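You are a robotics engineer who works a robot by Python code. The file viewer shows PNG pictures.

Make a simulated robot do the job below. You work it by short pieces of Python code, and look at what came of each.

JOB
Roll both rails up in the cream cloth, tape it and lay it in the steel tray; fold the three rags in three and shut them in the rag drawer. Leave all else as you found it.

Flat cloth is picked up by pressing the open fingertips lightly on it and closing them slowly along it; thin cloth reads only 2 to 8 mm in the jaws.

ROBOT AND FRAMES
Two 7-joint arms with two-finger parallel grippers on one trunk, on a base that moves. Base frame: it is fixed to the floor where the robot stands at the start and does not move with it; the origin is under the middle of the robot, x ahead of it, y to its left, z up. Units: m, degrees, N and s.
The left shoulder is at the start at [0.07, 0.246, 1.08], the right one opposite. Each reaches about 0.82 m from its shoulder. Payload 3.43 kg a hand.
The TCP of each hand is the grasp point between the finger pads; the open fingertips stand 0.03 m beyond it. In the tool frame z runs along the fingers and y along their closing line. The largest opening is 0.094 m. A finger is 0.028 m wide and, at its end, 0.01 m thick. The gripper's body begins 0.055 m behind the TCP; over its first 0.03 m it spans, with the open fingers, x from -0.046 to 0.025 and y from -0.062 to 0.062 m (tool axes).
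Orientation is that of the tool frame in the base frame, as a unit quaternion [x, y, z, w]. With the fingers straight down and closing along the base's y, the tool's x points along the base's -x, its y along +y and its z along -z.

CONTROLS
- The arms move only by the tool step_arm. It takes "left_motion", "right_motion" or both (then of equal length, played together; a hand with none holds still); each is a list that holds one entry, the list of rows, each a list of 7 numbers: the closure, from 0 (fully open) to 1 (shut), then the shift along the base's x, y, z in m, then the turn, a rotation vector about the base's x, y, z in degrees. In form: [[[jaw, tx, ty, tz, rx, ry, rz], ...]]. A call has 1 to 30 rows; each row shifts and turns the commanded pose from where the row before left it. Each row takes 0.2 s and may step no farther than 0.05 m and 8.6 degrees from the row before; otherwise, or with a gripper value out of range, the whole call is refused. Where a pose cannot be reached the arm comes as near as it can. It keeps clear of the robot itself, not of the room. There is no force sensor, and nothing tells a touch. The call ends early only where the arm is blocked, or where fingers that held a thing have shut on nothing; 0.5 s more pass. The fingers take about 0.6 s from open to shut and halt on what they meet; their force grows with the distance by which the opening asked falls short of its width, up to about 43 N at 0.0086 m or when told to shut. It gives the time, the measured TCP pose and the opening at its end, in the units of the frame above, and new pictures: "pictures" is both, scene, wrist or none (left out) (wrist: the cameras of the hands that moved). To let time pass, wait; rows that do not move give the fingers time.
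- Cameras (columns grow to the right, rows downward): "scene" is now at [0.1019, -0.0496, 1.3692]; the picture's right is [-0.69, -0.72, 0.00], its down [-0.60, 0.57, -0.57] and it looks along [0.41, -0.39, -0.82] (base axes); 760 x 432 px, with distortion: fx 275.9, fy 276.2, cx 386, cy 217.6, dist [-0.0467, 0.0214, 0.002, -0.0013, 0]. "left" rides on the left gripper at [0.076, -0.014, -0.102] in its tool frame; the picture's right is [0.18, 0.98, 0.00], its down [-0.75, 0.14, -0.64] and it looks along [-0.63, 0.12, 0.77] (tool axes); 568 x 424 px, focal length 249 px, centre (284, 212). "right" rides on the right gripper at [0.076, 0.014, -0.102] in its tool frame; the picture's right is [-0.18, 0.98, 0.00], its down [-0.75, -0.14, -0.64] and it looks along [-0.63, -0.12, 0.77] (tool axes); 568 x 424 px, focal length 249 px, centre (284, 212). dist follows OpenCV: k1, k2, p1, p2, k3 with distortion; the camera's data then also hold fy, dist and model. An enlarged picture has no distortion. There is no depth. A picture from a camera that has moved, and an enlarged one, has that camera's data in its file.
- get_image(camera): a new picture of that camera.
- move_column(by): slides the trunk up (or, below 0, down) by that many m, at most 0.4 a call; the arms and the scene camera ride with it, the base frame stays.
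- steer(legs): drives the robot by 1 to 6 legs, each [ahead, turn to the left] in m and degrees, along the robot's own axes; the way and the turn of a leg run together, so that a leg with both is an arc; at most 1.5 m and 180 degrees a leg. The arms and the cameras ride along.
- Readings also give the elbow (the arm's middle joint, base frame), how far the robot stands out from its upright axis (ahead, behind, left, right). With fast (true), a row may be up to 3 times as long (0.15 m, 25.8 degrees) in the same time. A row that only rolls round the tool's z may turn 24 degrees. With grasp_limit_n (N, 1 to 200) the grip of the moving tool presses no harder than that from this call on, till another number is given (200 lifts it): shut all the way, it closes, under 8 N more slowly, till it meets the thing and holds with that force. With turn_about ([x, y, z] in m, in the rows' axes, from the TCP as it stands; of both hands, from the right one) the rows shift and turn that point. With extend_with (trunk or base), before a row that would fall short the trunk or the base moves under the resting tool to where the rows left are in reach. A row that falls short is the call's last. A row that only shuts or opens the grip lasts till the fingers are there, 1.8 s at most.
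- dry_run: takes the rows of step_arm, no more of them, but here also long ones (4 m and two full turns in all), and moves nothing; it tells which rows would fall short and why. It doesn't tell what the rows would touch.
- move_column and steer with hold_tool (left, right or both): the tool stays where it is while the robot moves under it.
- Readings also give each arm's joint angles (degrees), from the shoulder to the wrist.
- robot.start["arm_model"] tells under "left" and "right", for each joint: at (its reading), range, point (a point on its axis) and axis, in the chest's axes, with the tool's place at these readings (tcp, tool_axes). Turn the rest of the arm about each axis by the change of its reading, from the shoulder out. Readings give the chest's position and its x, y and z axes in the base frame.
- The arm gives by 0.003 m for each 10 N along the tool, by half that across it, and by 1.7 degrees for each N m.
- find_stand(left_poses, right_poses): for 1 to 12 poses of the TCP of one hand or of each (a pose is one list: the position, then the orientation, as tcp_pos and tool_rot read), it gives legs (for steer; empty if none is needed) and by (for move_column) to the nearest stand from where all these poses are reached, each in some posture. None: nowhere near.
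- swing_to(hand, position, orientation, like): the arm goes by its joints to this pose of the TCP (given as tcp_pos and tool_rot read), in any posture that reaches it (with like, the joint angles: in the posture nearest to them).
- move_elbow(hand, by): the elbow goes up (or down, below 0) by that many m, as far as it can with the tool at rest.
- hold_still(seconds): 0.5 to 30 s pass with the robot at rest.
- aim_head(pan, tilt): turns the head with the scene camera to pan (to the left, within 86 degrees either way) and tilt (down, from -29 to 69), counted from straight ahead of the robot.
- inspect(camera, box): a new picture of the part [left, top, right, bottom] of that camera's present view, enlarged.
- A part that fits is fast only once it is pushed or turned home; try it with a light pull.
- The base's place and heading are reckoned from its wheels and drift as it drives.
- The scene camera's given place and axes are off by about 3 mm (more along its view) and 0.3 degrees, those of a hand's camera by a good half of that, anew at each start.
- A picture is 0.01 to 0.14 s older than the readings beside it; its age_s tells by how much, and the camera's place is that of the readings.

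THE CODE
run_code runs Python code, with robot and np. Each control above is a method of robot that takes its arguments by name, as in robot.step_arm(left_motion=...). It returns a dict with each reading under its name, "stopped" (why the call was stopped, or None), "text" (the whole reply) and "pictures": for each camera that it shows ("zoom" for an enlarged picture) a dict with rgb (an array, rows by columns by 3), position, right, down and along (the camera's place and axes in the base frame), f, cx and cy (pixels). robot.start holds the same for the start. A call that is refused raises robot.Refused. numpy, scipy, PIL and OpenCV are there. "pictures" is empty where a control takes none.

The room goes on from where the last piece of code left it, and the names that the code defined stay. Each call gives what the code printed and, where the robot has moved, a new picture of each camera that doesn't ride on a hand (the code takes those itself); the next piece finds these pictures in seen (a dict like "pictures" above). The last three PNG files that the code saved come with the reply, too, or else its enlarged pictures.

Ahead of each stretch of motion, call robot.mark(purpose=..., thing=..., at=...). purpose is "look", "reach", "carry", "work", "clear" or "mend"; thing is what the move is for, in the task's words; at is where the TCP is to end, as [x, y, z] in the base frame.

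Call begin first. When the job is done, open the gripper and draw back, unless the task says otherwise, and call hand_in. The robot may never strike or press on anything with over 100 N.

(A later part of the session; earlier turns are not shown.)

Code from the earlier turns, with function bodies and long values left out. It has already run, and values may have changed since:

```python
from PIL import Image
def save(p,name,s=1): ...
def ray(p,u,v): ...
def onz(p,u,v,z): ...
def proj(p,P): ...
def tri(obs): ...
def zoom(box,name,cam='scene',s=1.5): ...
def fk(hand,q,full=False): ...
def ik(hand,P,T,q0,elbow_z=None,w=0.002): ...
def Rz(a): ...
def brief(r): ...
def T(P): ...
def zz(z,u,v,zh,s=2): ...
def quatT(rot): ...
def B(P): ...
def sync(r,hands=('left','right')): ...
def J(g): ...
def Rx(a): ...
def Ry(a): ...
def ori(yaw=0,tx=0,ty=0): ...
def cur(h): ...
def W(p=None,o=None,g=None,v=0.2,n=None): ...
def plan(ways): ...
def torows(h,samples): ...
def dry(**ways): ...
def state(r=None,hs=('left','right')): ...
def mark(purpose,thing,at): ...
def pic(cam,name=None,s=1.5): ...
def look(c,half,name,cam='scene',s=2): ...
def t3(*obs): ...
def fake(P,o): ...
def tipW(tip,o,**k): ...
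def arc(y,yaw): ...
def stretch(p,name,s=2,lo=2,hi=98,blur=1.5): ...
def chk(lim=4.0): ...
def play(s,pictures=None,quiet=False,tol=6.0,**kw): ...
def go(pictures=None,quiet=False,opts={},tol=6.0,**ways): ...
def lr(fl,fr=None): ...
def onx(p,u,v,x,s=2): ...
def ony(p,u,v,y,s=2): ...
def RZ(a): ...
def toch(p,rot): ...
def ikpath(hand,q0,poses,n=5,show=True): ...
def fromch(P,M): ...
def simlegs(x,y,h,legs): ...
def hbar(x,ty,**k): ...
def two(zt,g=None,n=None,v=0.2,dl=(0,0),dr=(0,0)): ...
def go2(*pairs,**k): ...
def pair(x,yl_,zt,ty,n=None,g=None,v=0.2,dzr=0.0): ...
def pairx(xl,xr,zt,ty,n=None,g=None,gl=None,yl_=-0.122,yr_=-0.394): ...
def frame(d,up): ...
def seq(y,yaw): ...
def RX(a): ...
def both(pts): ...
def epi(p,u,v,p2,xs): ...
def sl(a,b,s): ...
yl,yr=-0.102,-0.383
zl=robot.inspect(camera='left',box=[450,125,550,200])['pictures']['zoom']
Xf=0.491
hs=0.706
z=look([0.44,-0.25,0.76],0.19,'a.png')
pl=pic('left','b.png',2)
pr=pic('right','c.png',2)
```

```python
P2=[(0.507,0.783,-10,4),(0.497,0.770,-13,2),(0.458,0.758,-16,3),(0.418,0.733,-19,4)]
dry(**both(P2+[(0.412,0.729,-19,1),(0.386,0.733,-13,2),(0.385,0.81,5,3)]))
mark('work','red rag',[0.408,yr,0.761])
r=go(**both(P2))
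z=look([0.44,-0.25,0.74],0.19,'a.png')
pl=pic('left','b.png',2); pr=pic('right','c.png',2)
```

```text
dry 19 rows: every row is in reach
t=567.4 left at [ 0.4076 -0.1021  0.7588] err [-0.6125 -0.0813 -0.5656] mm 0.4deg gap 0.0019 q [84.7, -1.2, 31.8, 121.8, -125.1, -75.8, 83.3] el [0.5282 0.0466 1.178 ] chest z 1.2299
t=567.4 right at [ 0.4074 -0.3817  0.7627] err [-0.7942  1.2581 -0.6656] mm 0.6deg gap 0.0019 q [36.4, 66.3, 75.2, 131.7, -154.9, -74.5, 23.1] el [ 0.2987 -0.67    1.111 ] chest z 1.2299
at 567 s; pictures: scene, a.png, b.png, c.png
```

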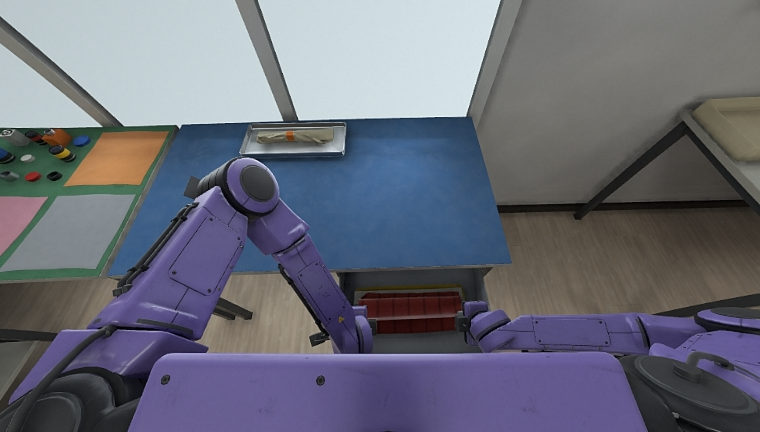

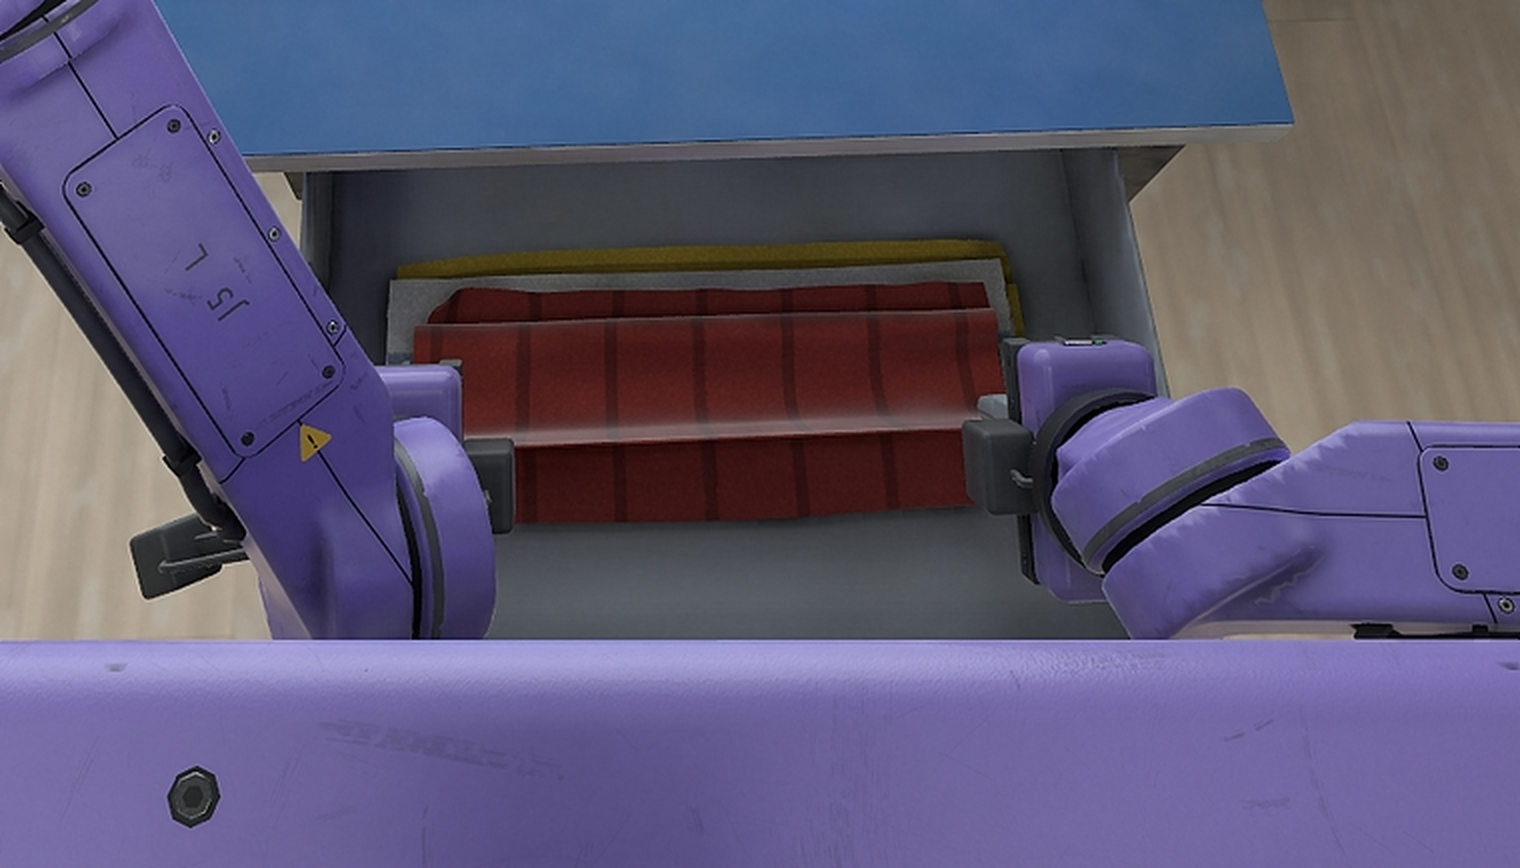

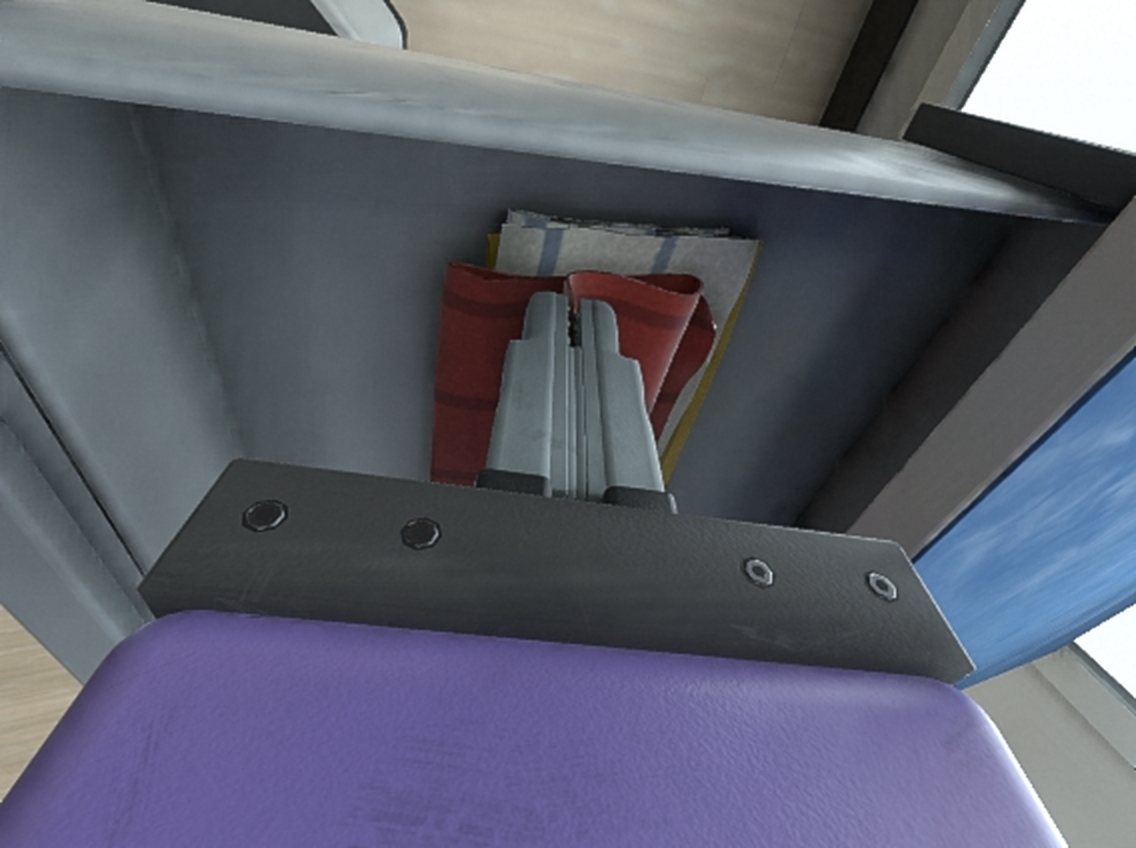

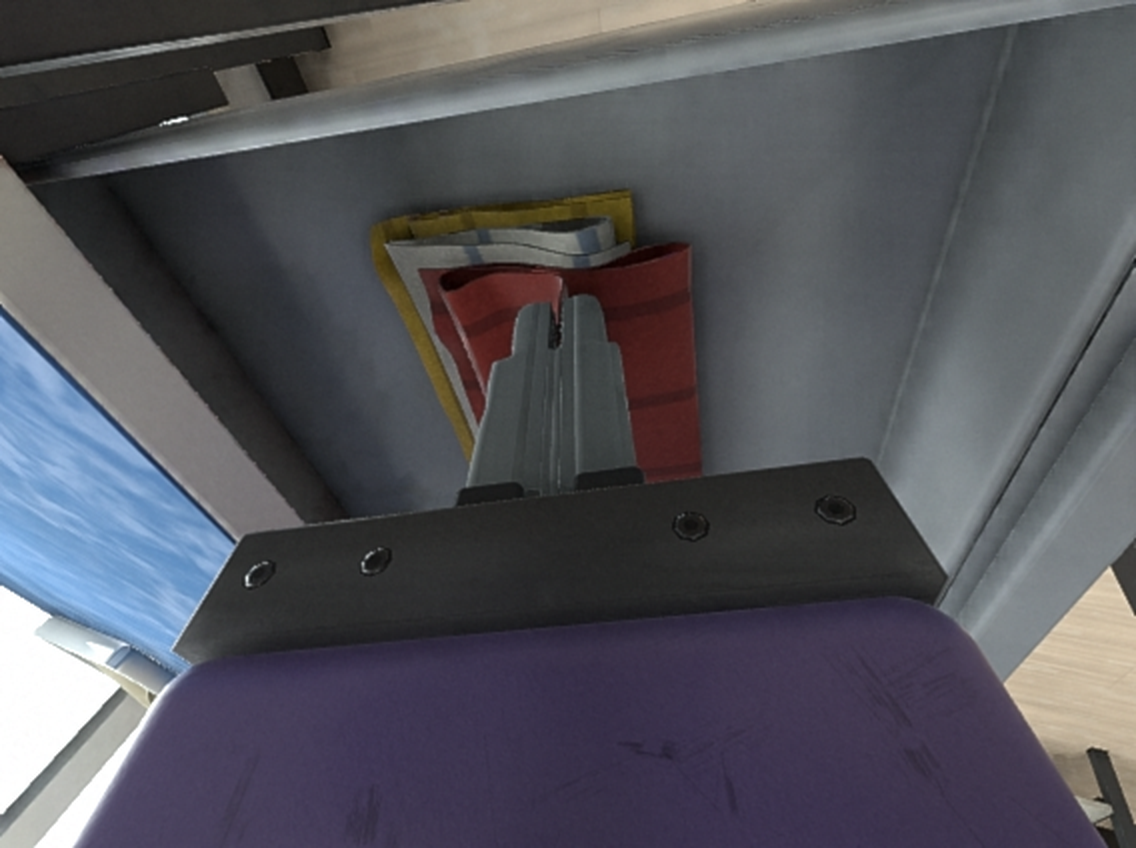

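```python
print('fold2',t3((z,996,308),(pr,441,280)),t3((z,415,326),(pl,700,283)))
mark('clear','red rag',[0.39,yr,0.84])
w=both([(0.419,0.728,-20,2),(0.418,0.727,-20,3,0.014),(0.392,0.730,-15,3),(0.388,0.81,4,4)])
dry(**w)
r=go(**w)
z=look([0.44,-0.25,0.74],0.19,'a.png')
pl=pic('left','b.png',2); pr=pic('right','c.png',2)
```

```text
fold2 (array([ 0.4749, -0.3913,  0.7118]), [0.0014, 0.0014]) (array([ 0.4802, -0.0961,  0.6993]), [0.0012, 0.0012])
dry 12 rows: every row is in reach
t=570.5 left at [ 0.3895 -0.1015  0.8373] err [-0.5812  0.5463 -0.6269] mm 0.3deg gap 0.0145 q [101.5, 8.9, 39.4, 131.0, -99.2, -51.6, 50.0] el [0.5319 0.0946 1.266 ] chest z 1.2311
t=570.5 right at [ 0.3894 -0.3824  0.8412] err [-0.713   0.6498 -0.7269] mm 0.4deg gap 0.0137 q [49.0, 71.5, 81.9, 140.9, -106.4, -87.6, 10.3] el [ 0.3065 -0.6823  1.15  ] chest z 1.2311
at 570 s; pictures: scene, a.png, b.png, c.png
```

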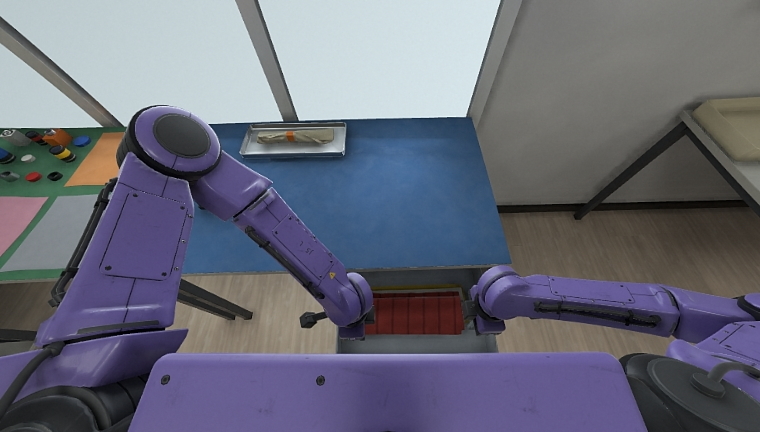

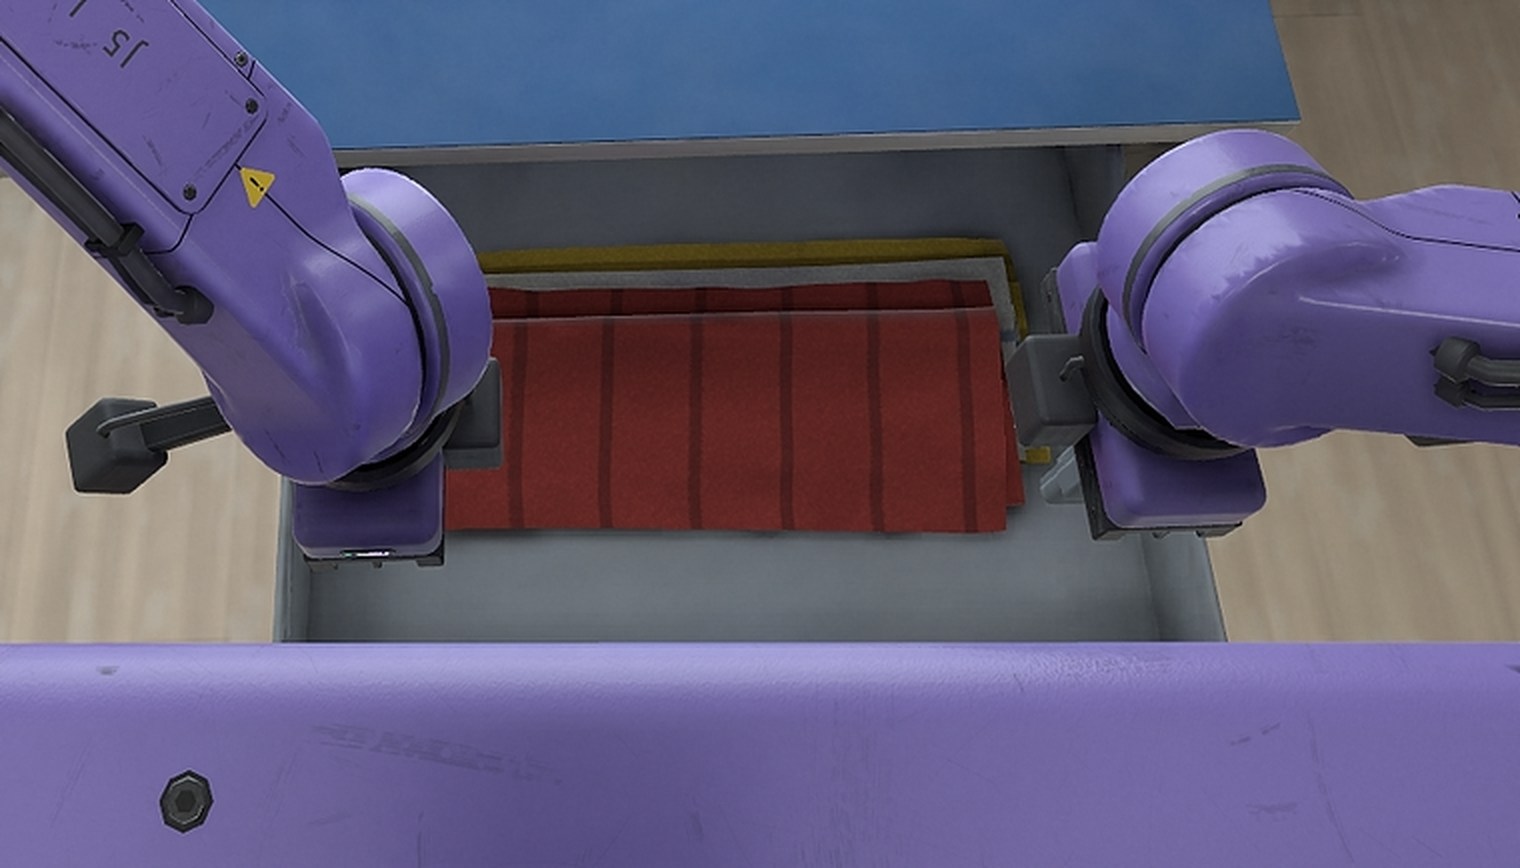

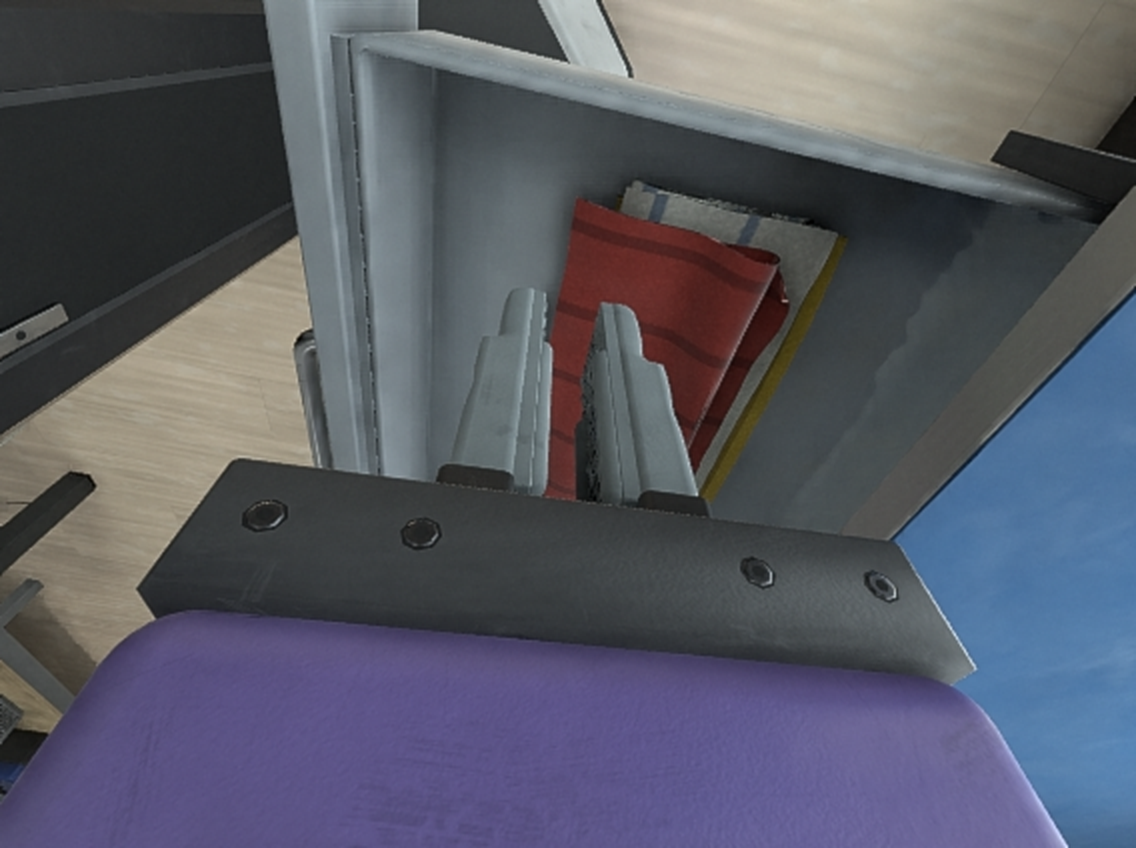

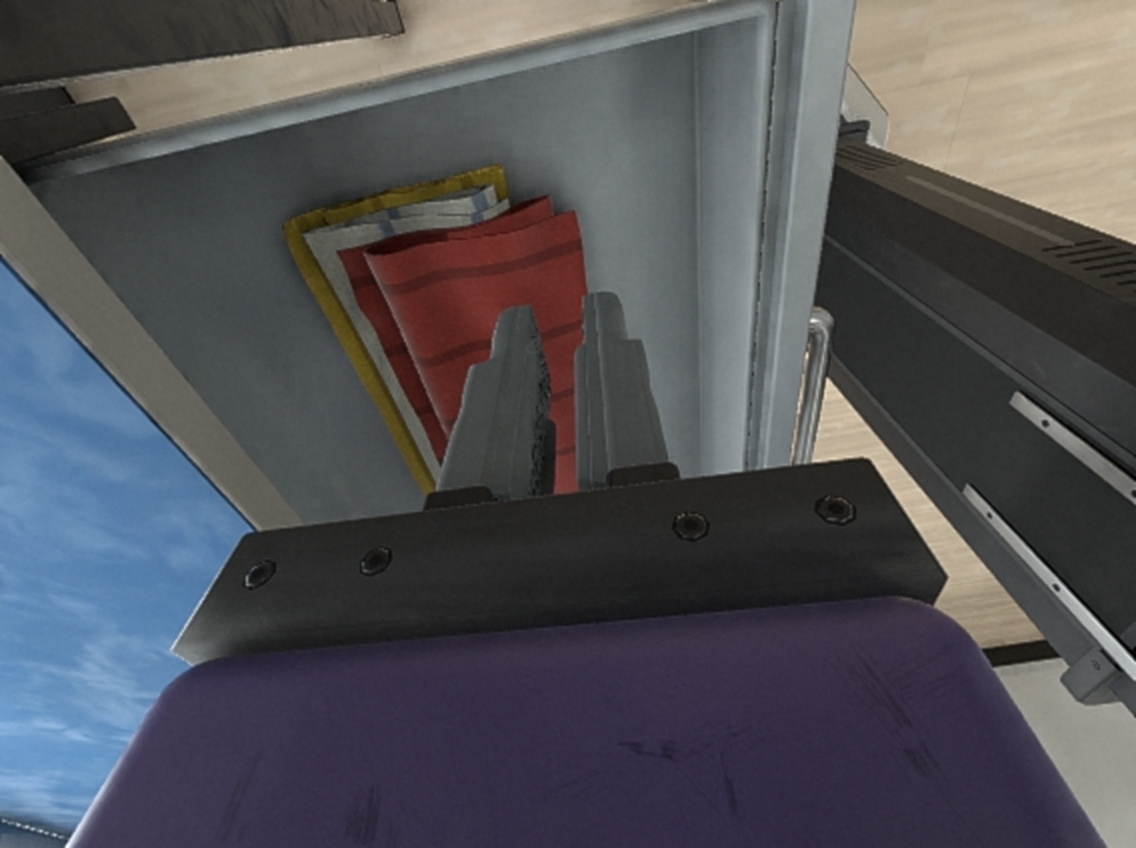

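```python
print('top edge',t3((z,1006,530),(pr,576,211)),zz(pl,578,199,0.70))
print('handle',zz(pl,308,380,0.719),zz(pl,316,440,0.719),zz(pr,815,370,0.719),zz(pr,805,440,0.719))
oLr=ori(-70,ty=-5)
wl=[tipW([0.44,-0.03,0.86],ori(-83,ty=0),g=0.05,n=3),tipW([0.50,0.08,0.92],oLr,g=0.094,n=4),tipW([0.50,0.08,0.92],oLr,n=4)]
wr=[tipW([0.36,-0.285,0.805],ori(90,ty=4),g=0.028,n=3),tipW([0.256,-0.252,0.79],ori(90,ty=3),n=4),hbar(0.254,3,n=4)]
dry(left=wl,right=wr)
dry(right=wr+[hbar(0.33,-8,n=3),hbar(0.42,-22,n=3),hbar(0.502,-26,n=3)])
```

```text
top edge (array([ 0.3753, -0.3826,  0.6949]), [0.0006, 0.0006]) [ 0.3815 -0.0883  0.7   ]
handle [ 0.2519 -0.2078  0.719 ] [ 0.2503 -0.2541  0.719 ] [ 0.2594 -0.2775  0.719 ] [ 0.2586 -0.2232  0.719 ]
dry 11 rows: right hand would fall short: row 6, 7 (row 6: the arm would meet the robot's body; short by 0.017 m and 0.0 degrees; another posture of the arm reaches the last pose; with extend_with the robot looks for a place from which the rows are in reach)
dry 20 rows: right hand would fall short: row 6, 7 (row 6: the arm would meet the robot's body; short by 0.017 m and 0.0 degrees; another posture of the arm reaches the last pose; with extend_with the robot looks for a place from which the rows are in reach)
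at 570 s; pictures: scene
```

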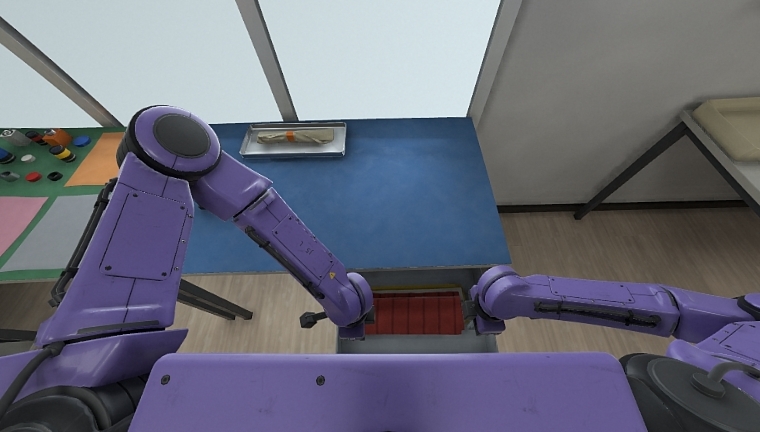

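```python
for ty,zt in [(10,0.785),(15,0.785),(20,0.785)]:
    wr=[tipW([0.35,-0.295,0.80],ori(90,ty=ty*0.6),g=0.028,n=3),tipW([0.257,-0.252,zt],ori(90,ty=ty),n=4),tipW([0.254,-0.252,0.745],ori(90,ty=(ty+3)/2),n=2),hbar(0.254,3,n=3)]
    print(ty,zt,end=' ');dry(right=wr+[hbar(0.33,-8,n=3),hbar(0.42,-22,n=3),hbar(0.502,-26,n=3)])
```

```text
10 0.785 dry 21 rows: every row is in reach
15 0.785 dry 21 rows: every row is in reach
20 0.785 dry 21 rows: every row is in reach
at 570 s; pictures: scene
```

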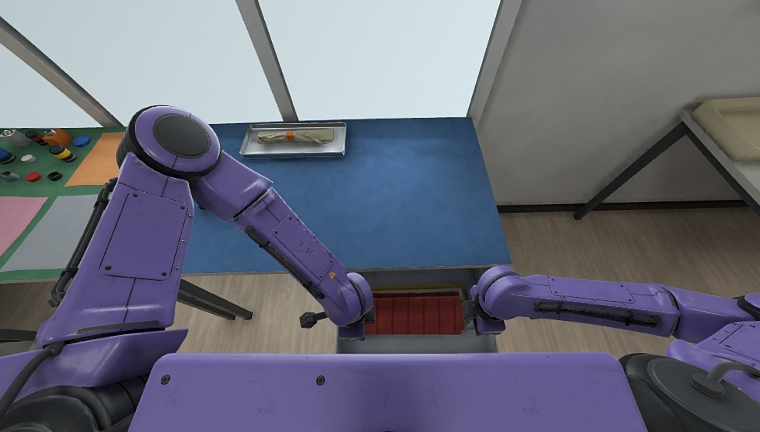

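```python
wl=[tipW([0.44,-0.03,0.86],ori(-83,ty=0),g=0.05,n=3),tipW([0.50,0.08,0.92],oLr,g=0.094,n=4)]
wr=[tipW([0.35,-0.295,0.802],ori(90,ty=6),g=0.025,n=3),tipW([0.255,-0.252,0.787],ori(90,ty=10),n=4)]
dry(left=wl,right=wr)
dry(right=wr+[tipW([0.253,-0.252,0.745],ori(90,ty=5),n=2),hbar(0.253,0,n=3)])
mark('reach','rag drawer',[0.254,-0.252,0.733])
r=go(left=wl,right=wr)
pr=pic('right','b.png',2); z=look([0.44,-0.25,0.74],0.19,'a.png')
from PIL import ImageDraw
im=Image.open('b.png');dr=ImageDraw.Draw(im)
for y in np.linspace(-0.31,-0.19,13):
    u,v=proj(pr,B([0.254,y,0.719]))[0]*2; dr.ellipse([u-3,v-3,u+3,v+3],fill=(255,0,0))
    u,v=proj(pr,B([0.288,y,0.773]))[0]*2; dr.ellipse([u-3,v-3,u+3,v+3],fill=(0,255,0))
im.save('b.png')
```

```text
dry 7 rows: every row is in reach
dry 12 rows: every row is in reach
t=573.1 left at [0.4966 0.08   0.9499] err [-0.8301  0.0183  0.0142] mm 0.3deg gap 0.0937 q [148.7, 48.8, 6.2, 143.8, -85.9, -49.6, 18.4] el [0.3757 0.2895 1.38  ] chest z 1.2305
t=573.1 right at [ 0.2595 -0.2512  0.8162] err [-0.6994  0.7944 -0.3442] mm 0.3deg gap 0.0254 q [36.3, 39.3, 72.0, 137.0, -112.7, -106.0, 46.8] el [ 0.3589 -0.5804  1.03  ] chest z 1.2305
at 573 s; pictures: scene, a.png, b.png
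```

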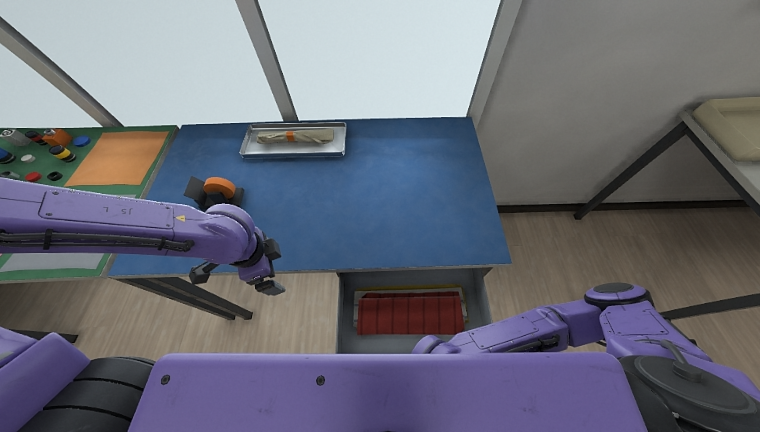

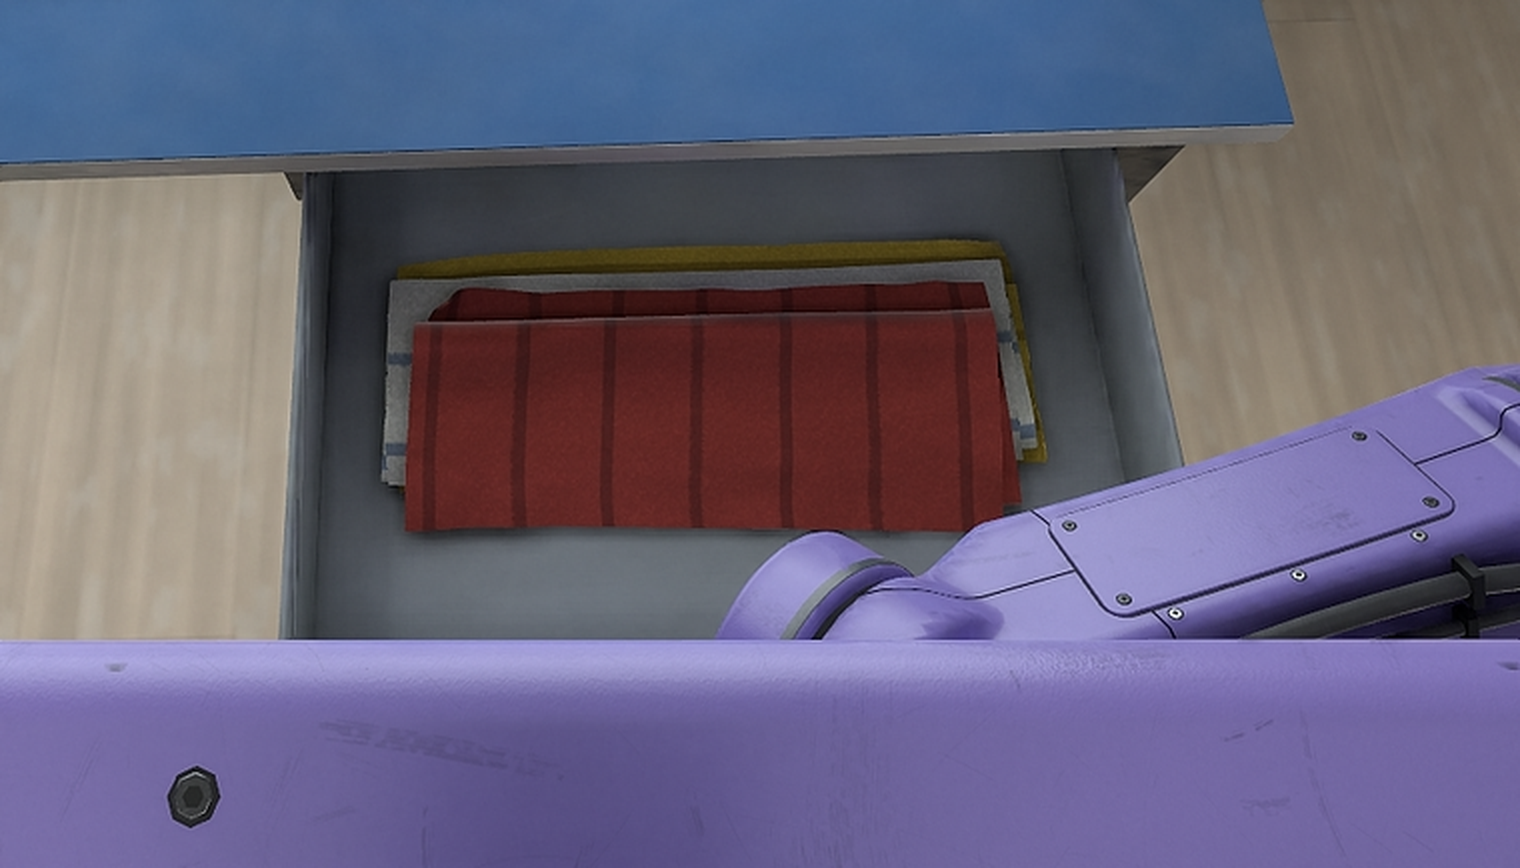

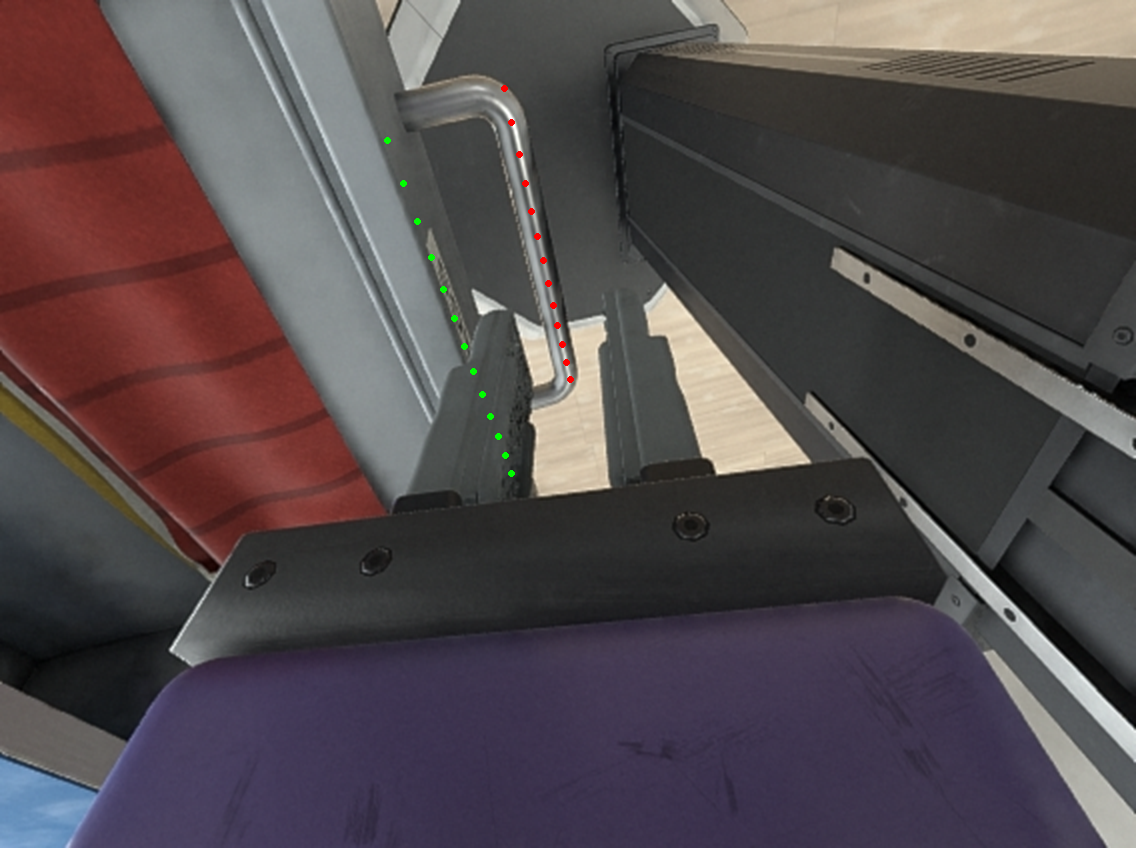

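```python
r=go(right=[tipW([0.254,-0.252,0.745],ori(90,ty=5),n=2),hbar(0.2545,0,n=3),hbar(0.255,0,g=0.0,n=3)],opts=dict(grasp_limit_n=200))
gap=r['right_opening'] if 'right_opening' in r else None
print([k for k in r.keys()])
pr=pic('right','b.png',1.5)
```

```text
t=575.7 right at [ 0.2537 -0.2504  0.7325] err [-1.3472  1.5772 -0.5   ] mm 0.4deg gap 0.0118 q [30.4, 35.6, 64.8, 123.5, -136.8, -95.7, 45.2] el [ 0.3396 -0.5642  1.008 ] chest z 1.2312
['stopped', 'text', 'time_s', 'left_tcp_pos', 'left_tool_rot', 'left_finger_gap', 'left_joint angles', 'left_elbow', 'right_tcp_pos', 'right_tool_rot', 'right_finger_gap', 'right_joint angles', 'right_elbow', "right joints allow a turn about the tool's z of", 'trunk travel left (down, up)', 'robot x, y, heading', 'stands out', 'chest position', 'chest axes', 'head pan, tilt', 'pictures']
at 576 s; pictures: scene, b.png
```

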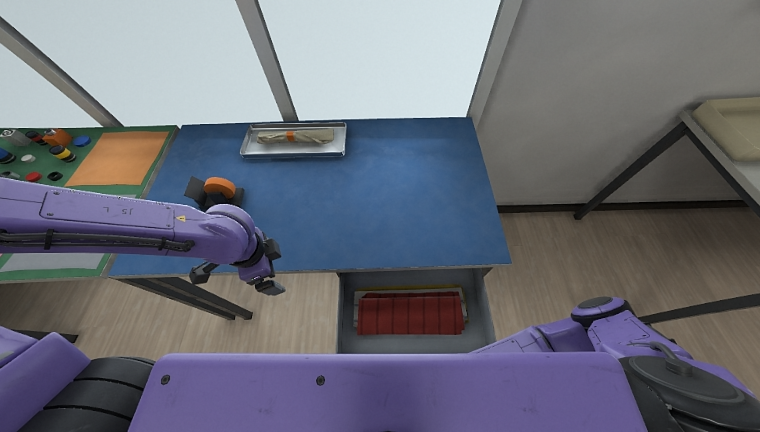

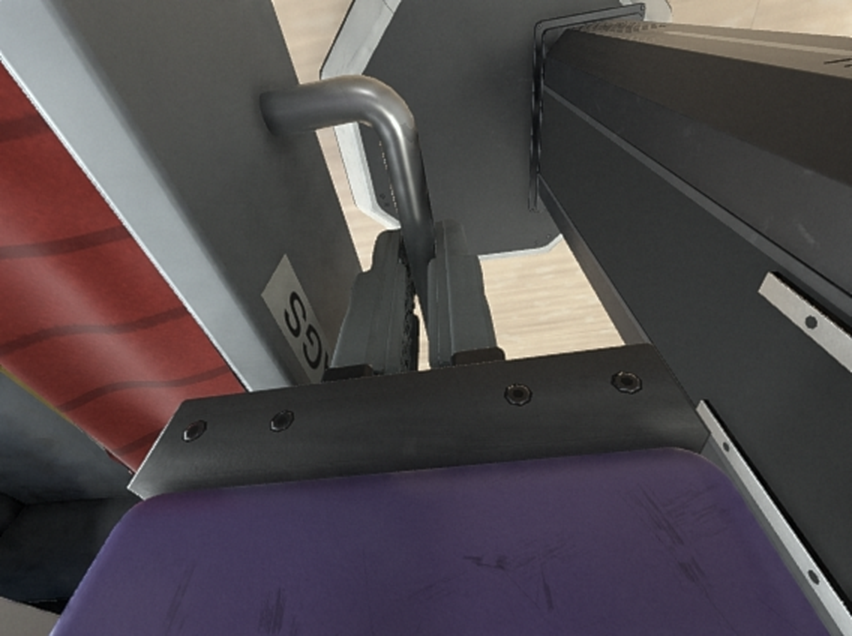

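```python
wr=[hbar(0.265,-1,n=1),hbar(0.33,-9,n=4),hbar(0.42,-21,n=6),hbar(0.475,-25,n=4),hbar(0.488,-25,n=2)]
dry(right=wr)
mark('work','rag drawer',[0.491,-0.252,0.732])
r=go(right=wr,tol=14)
pr=pic('right','b.png',2); z=look([0.52,-0.25,0.76],0.16,'a.png'); pl=pic('left','c.png',1.5)
```

```text
dry 17 rows: every row is in reach
t=579.5 right at [ 0.4736 -0.2506  0.7313] err [-8.482   1.3859 -0.3883] mm 1.6deg gap 0.0118 q [45.2, 33.8, 71.0, 111.5, -144.3, -85.8, 35.8] el [ 0.3983 -0.5585  1.044 ] chest z 1.231
at 580 s; pictures: scene, b.png, a.png, c.png
```

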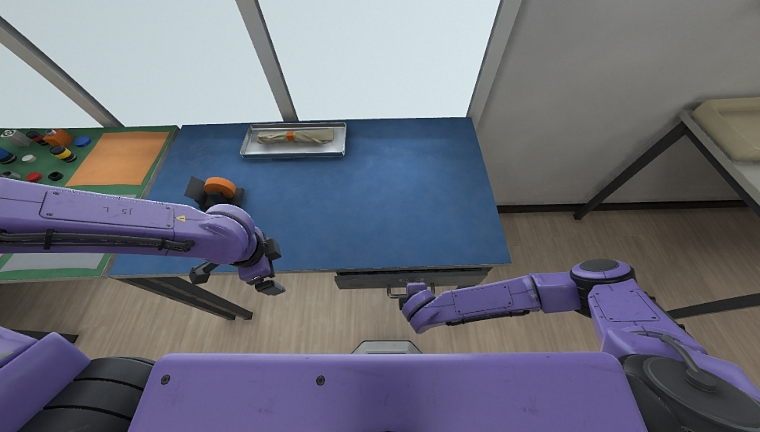

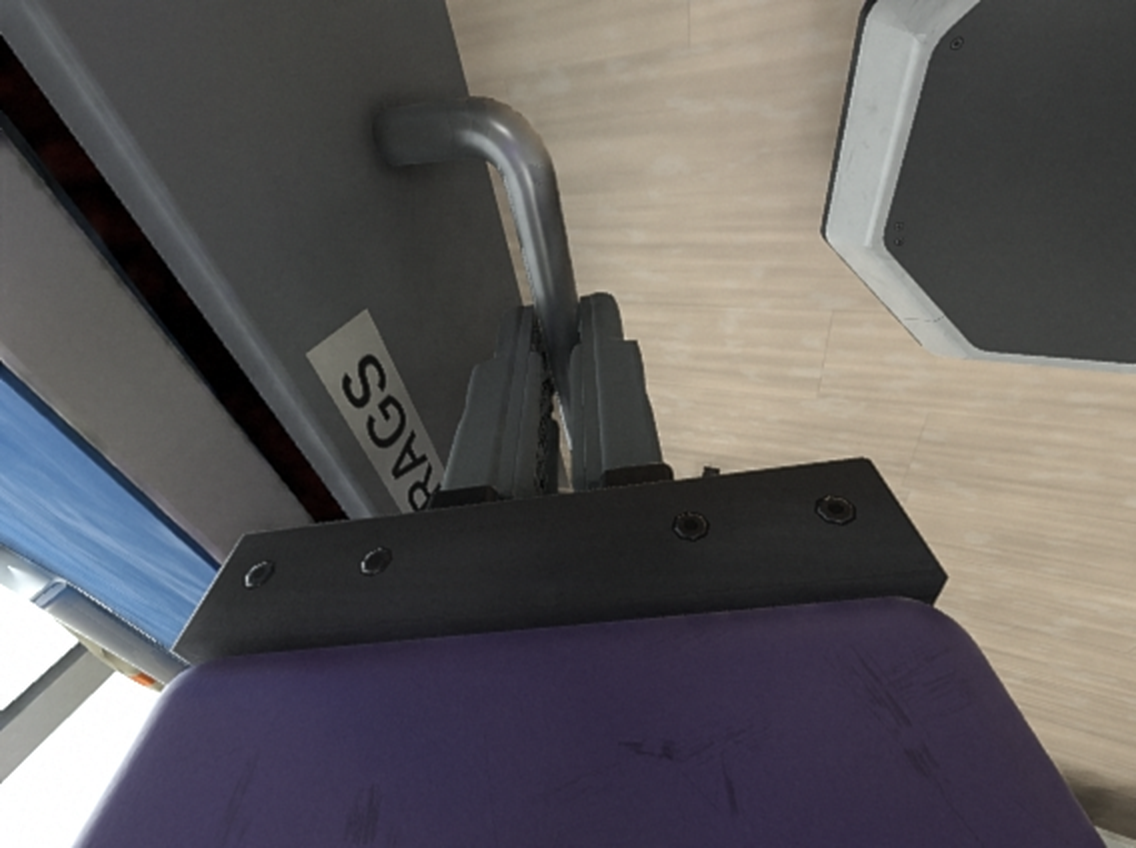

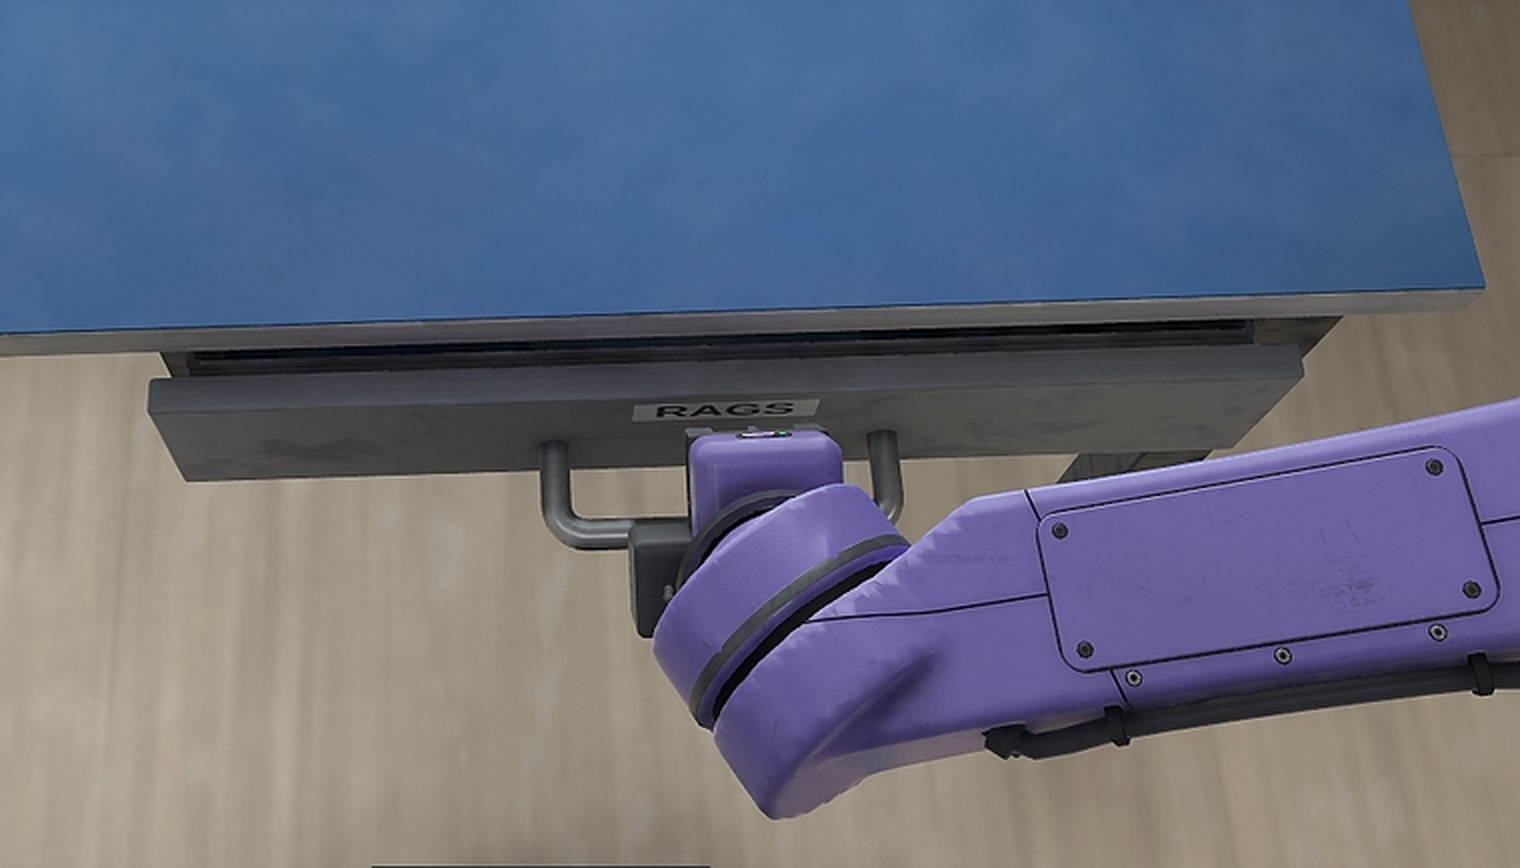

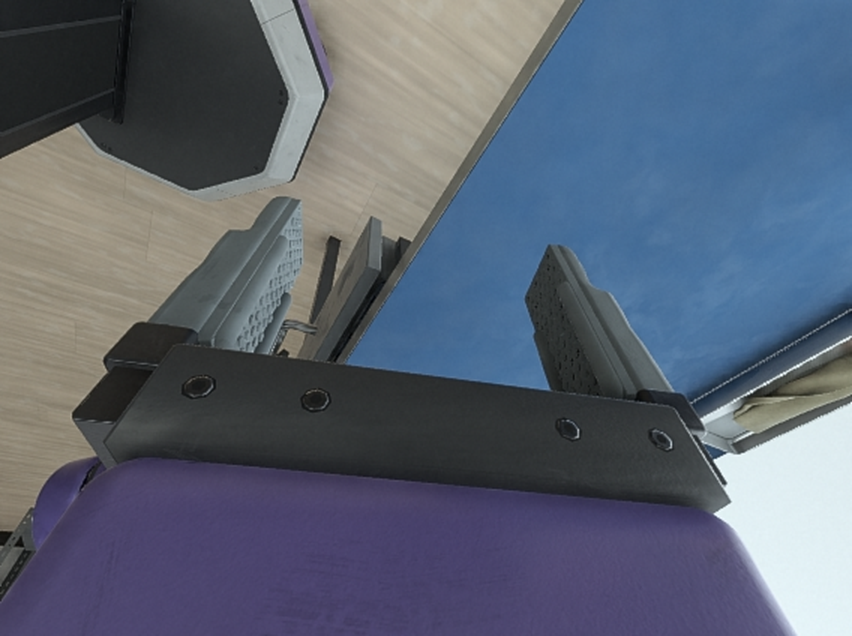

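```python
r=go(right=[hbar(0.500,-25,n=2),hbar(0.5045,-25,n=2)],tol=16)
x1=T(r['right_tcp_pos'])[0]
z=look([0.53,-0.25,0.76],0.16,'a.png'); zl=robot.inspect(camera='left',box=[190,120,330,225])['pictures']['zoom']; save(zl,'b.png',2)
```

```text
t=580.7 right at [ 0.4902 -0.2506  0.7311] err [-8.4019  1.3519 -0.5883] mm 1.2deg gap 0.0118 q [46.8, 33.2, 71.3, 109.6, -143.3, -84.1, 34.3] el [ 0.4048 -0.5555  1.048 ] chest z 1.2311
at 581 s; pictures: scene, a.png, b.png
```

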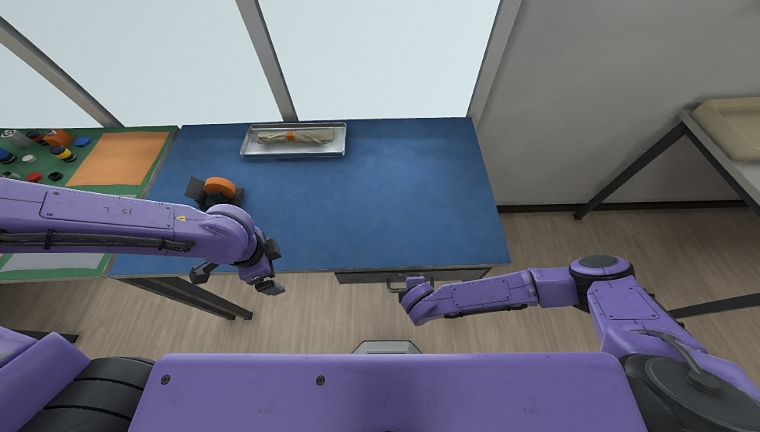

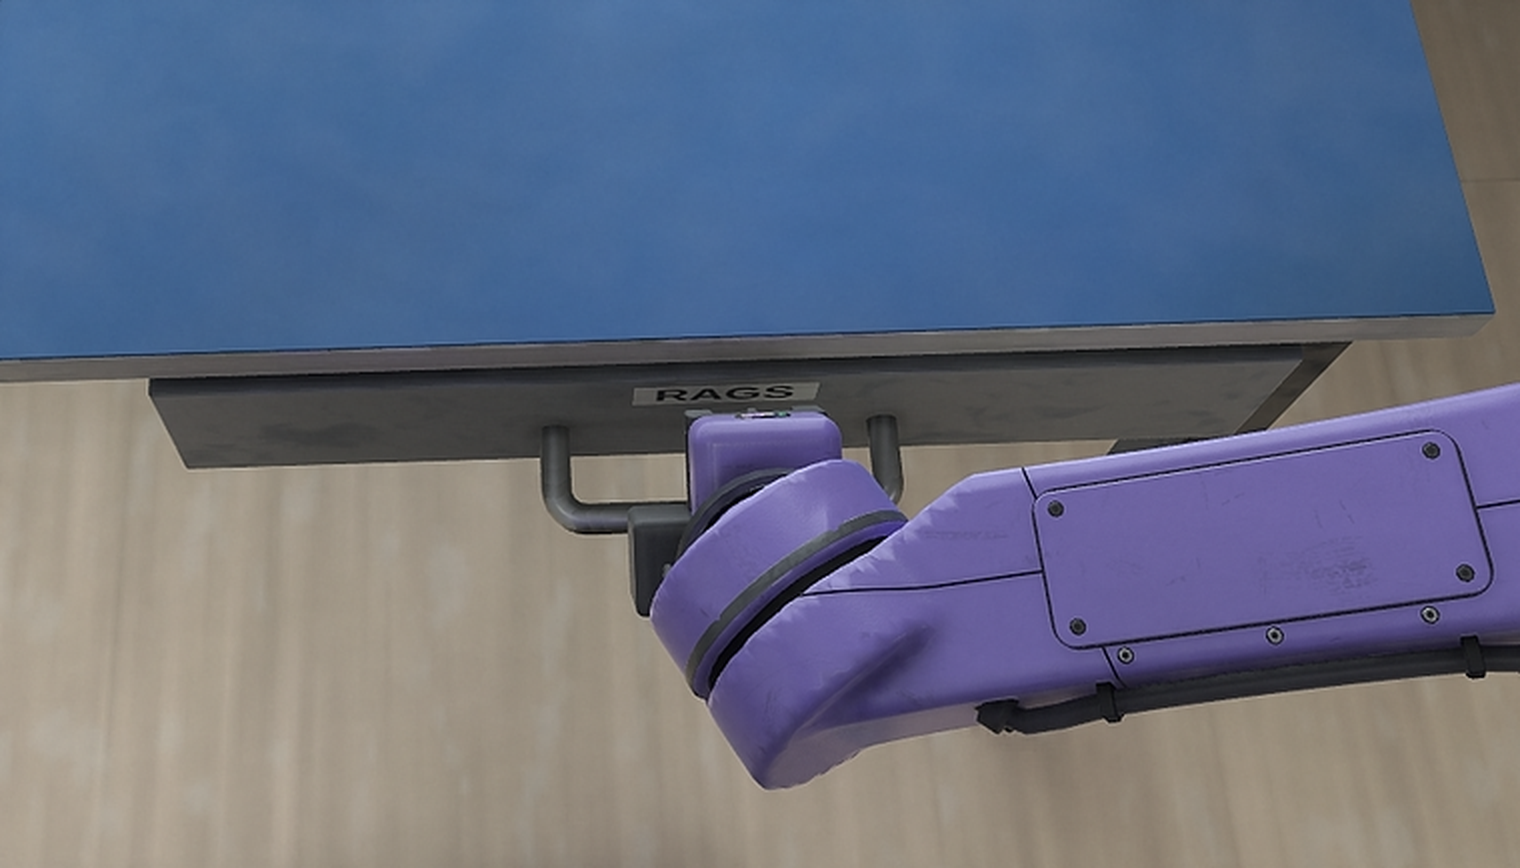

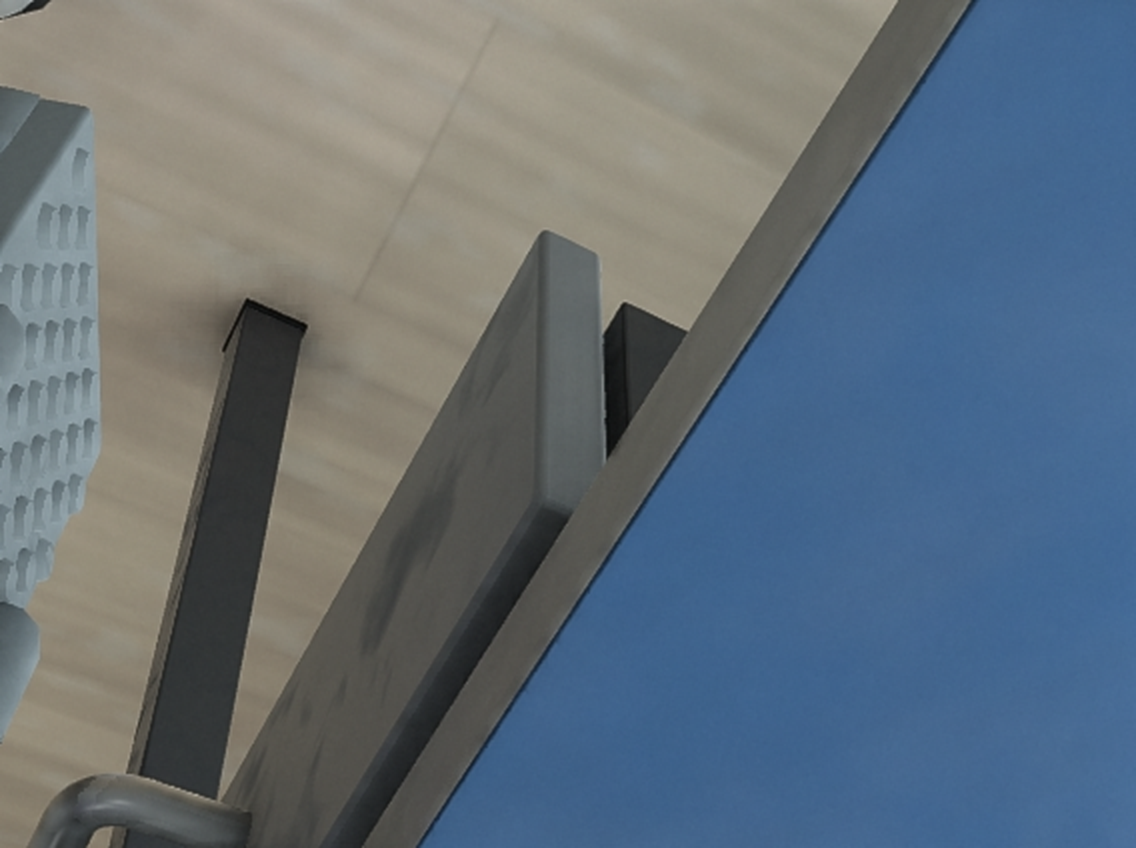

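```python
xc=0.5045
for i in range(4):
    xc+=0.003
    r=go(right=[hbar(xc,-25,n=1)],tol=16)
    x2=T(r['right_tcp_pos'])[0]; print(round(xc,4),round(x2-x1,4)); adv=x2-x1; x1=x2
    if adv<0.002: break
z=look([0.53,-0.25,0.76],0.16,'a.png'); zl=robot.inspect(camera='left',box=[190,120,330,225])['pictures']['zoom']; save(zl,'b.png',2)
```

```text
t=581.1 right at [ 0.492  -0.2506  0.7312] err [-9.6299  1.3507 -0.4883] mm 1.2deg gap 0.0118 q [46.0, 33.3, 72.4, 109.3, -143.3, -84.1, 33.4] el [ 0.4026 -0.5551  1.046 ] chest z 1.2312
0.5075 0.0018
at 581 s; pictures: scene, a.png, b.png
```

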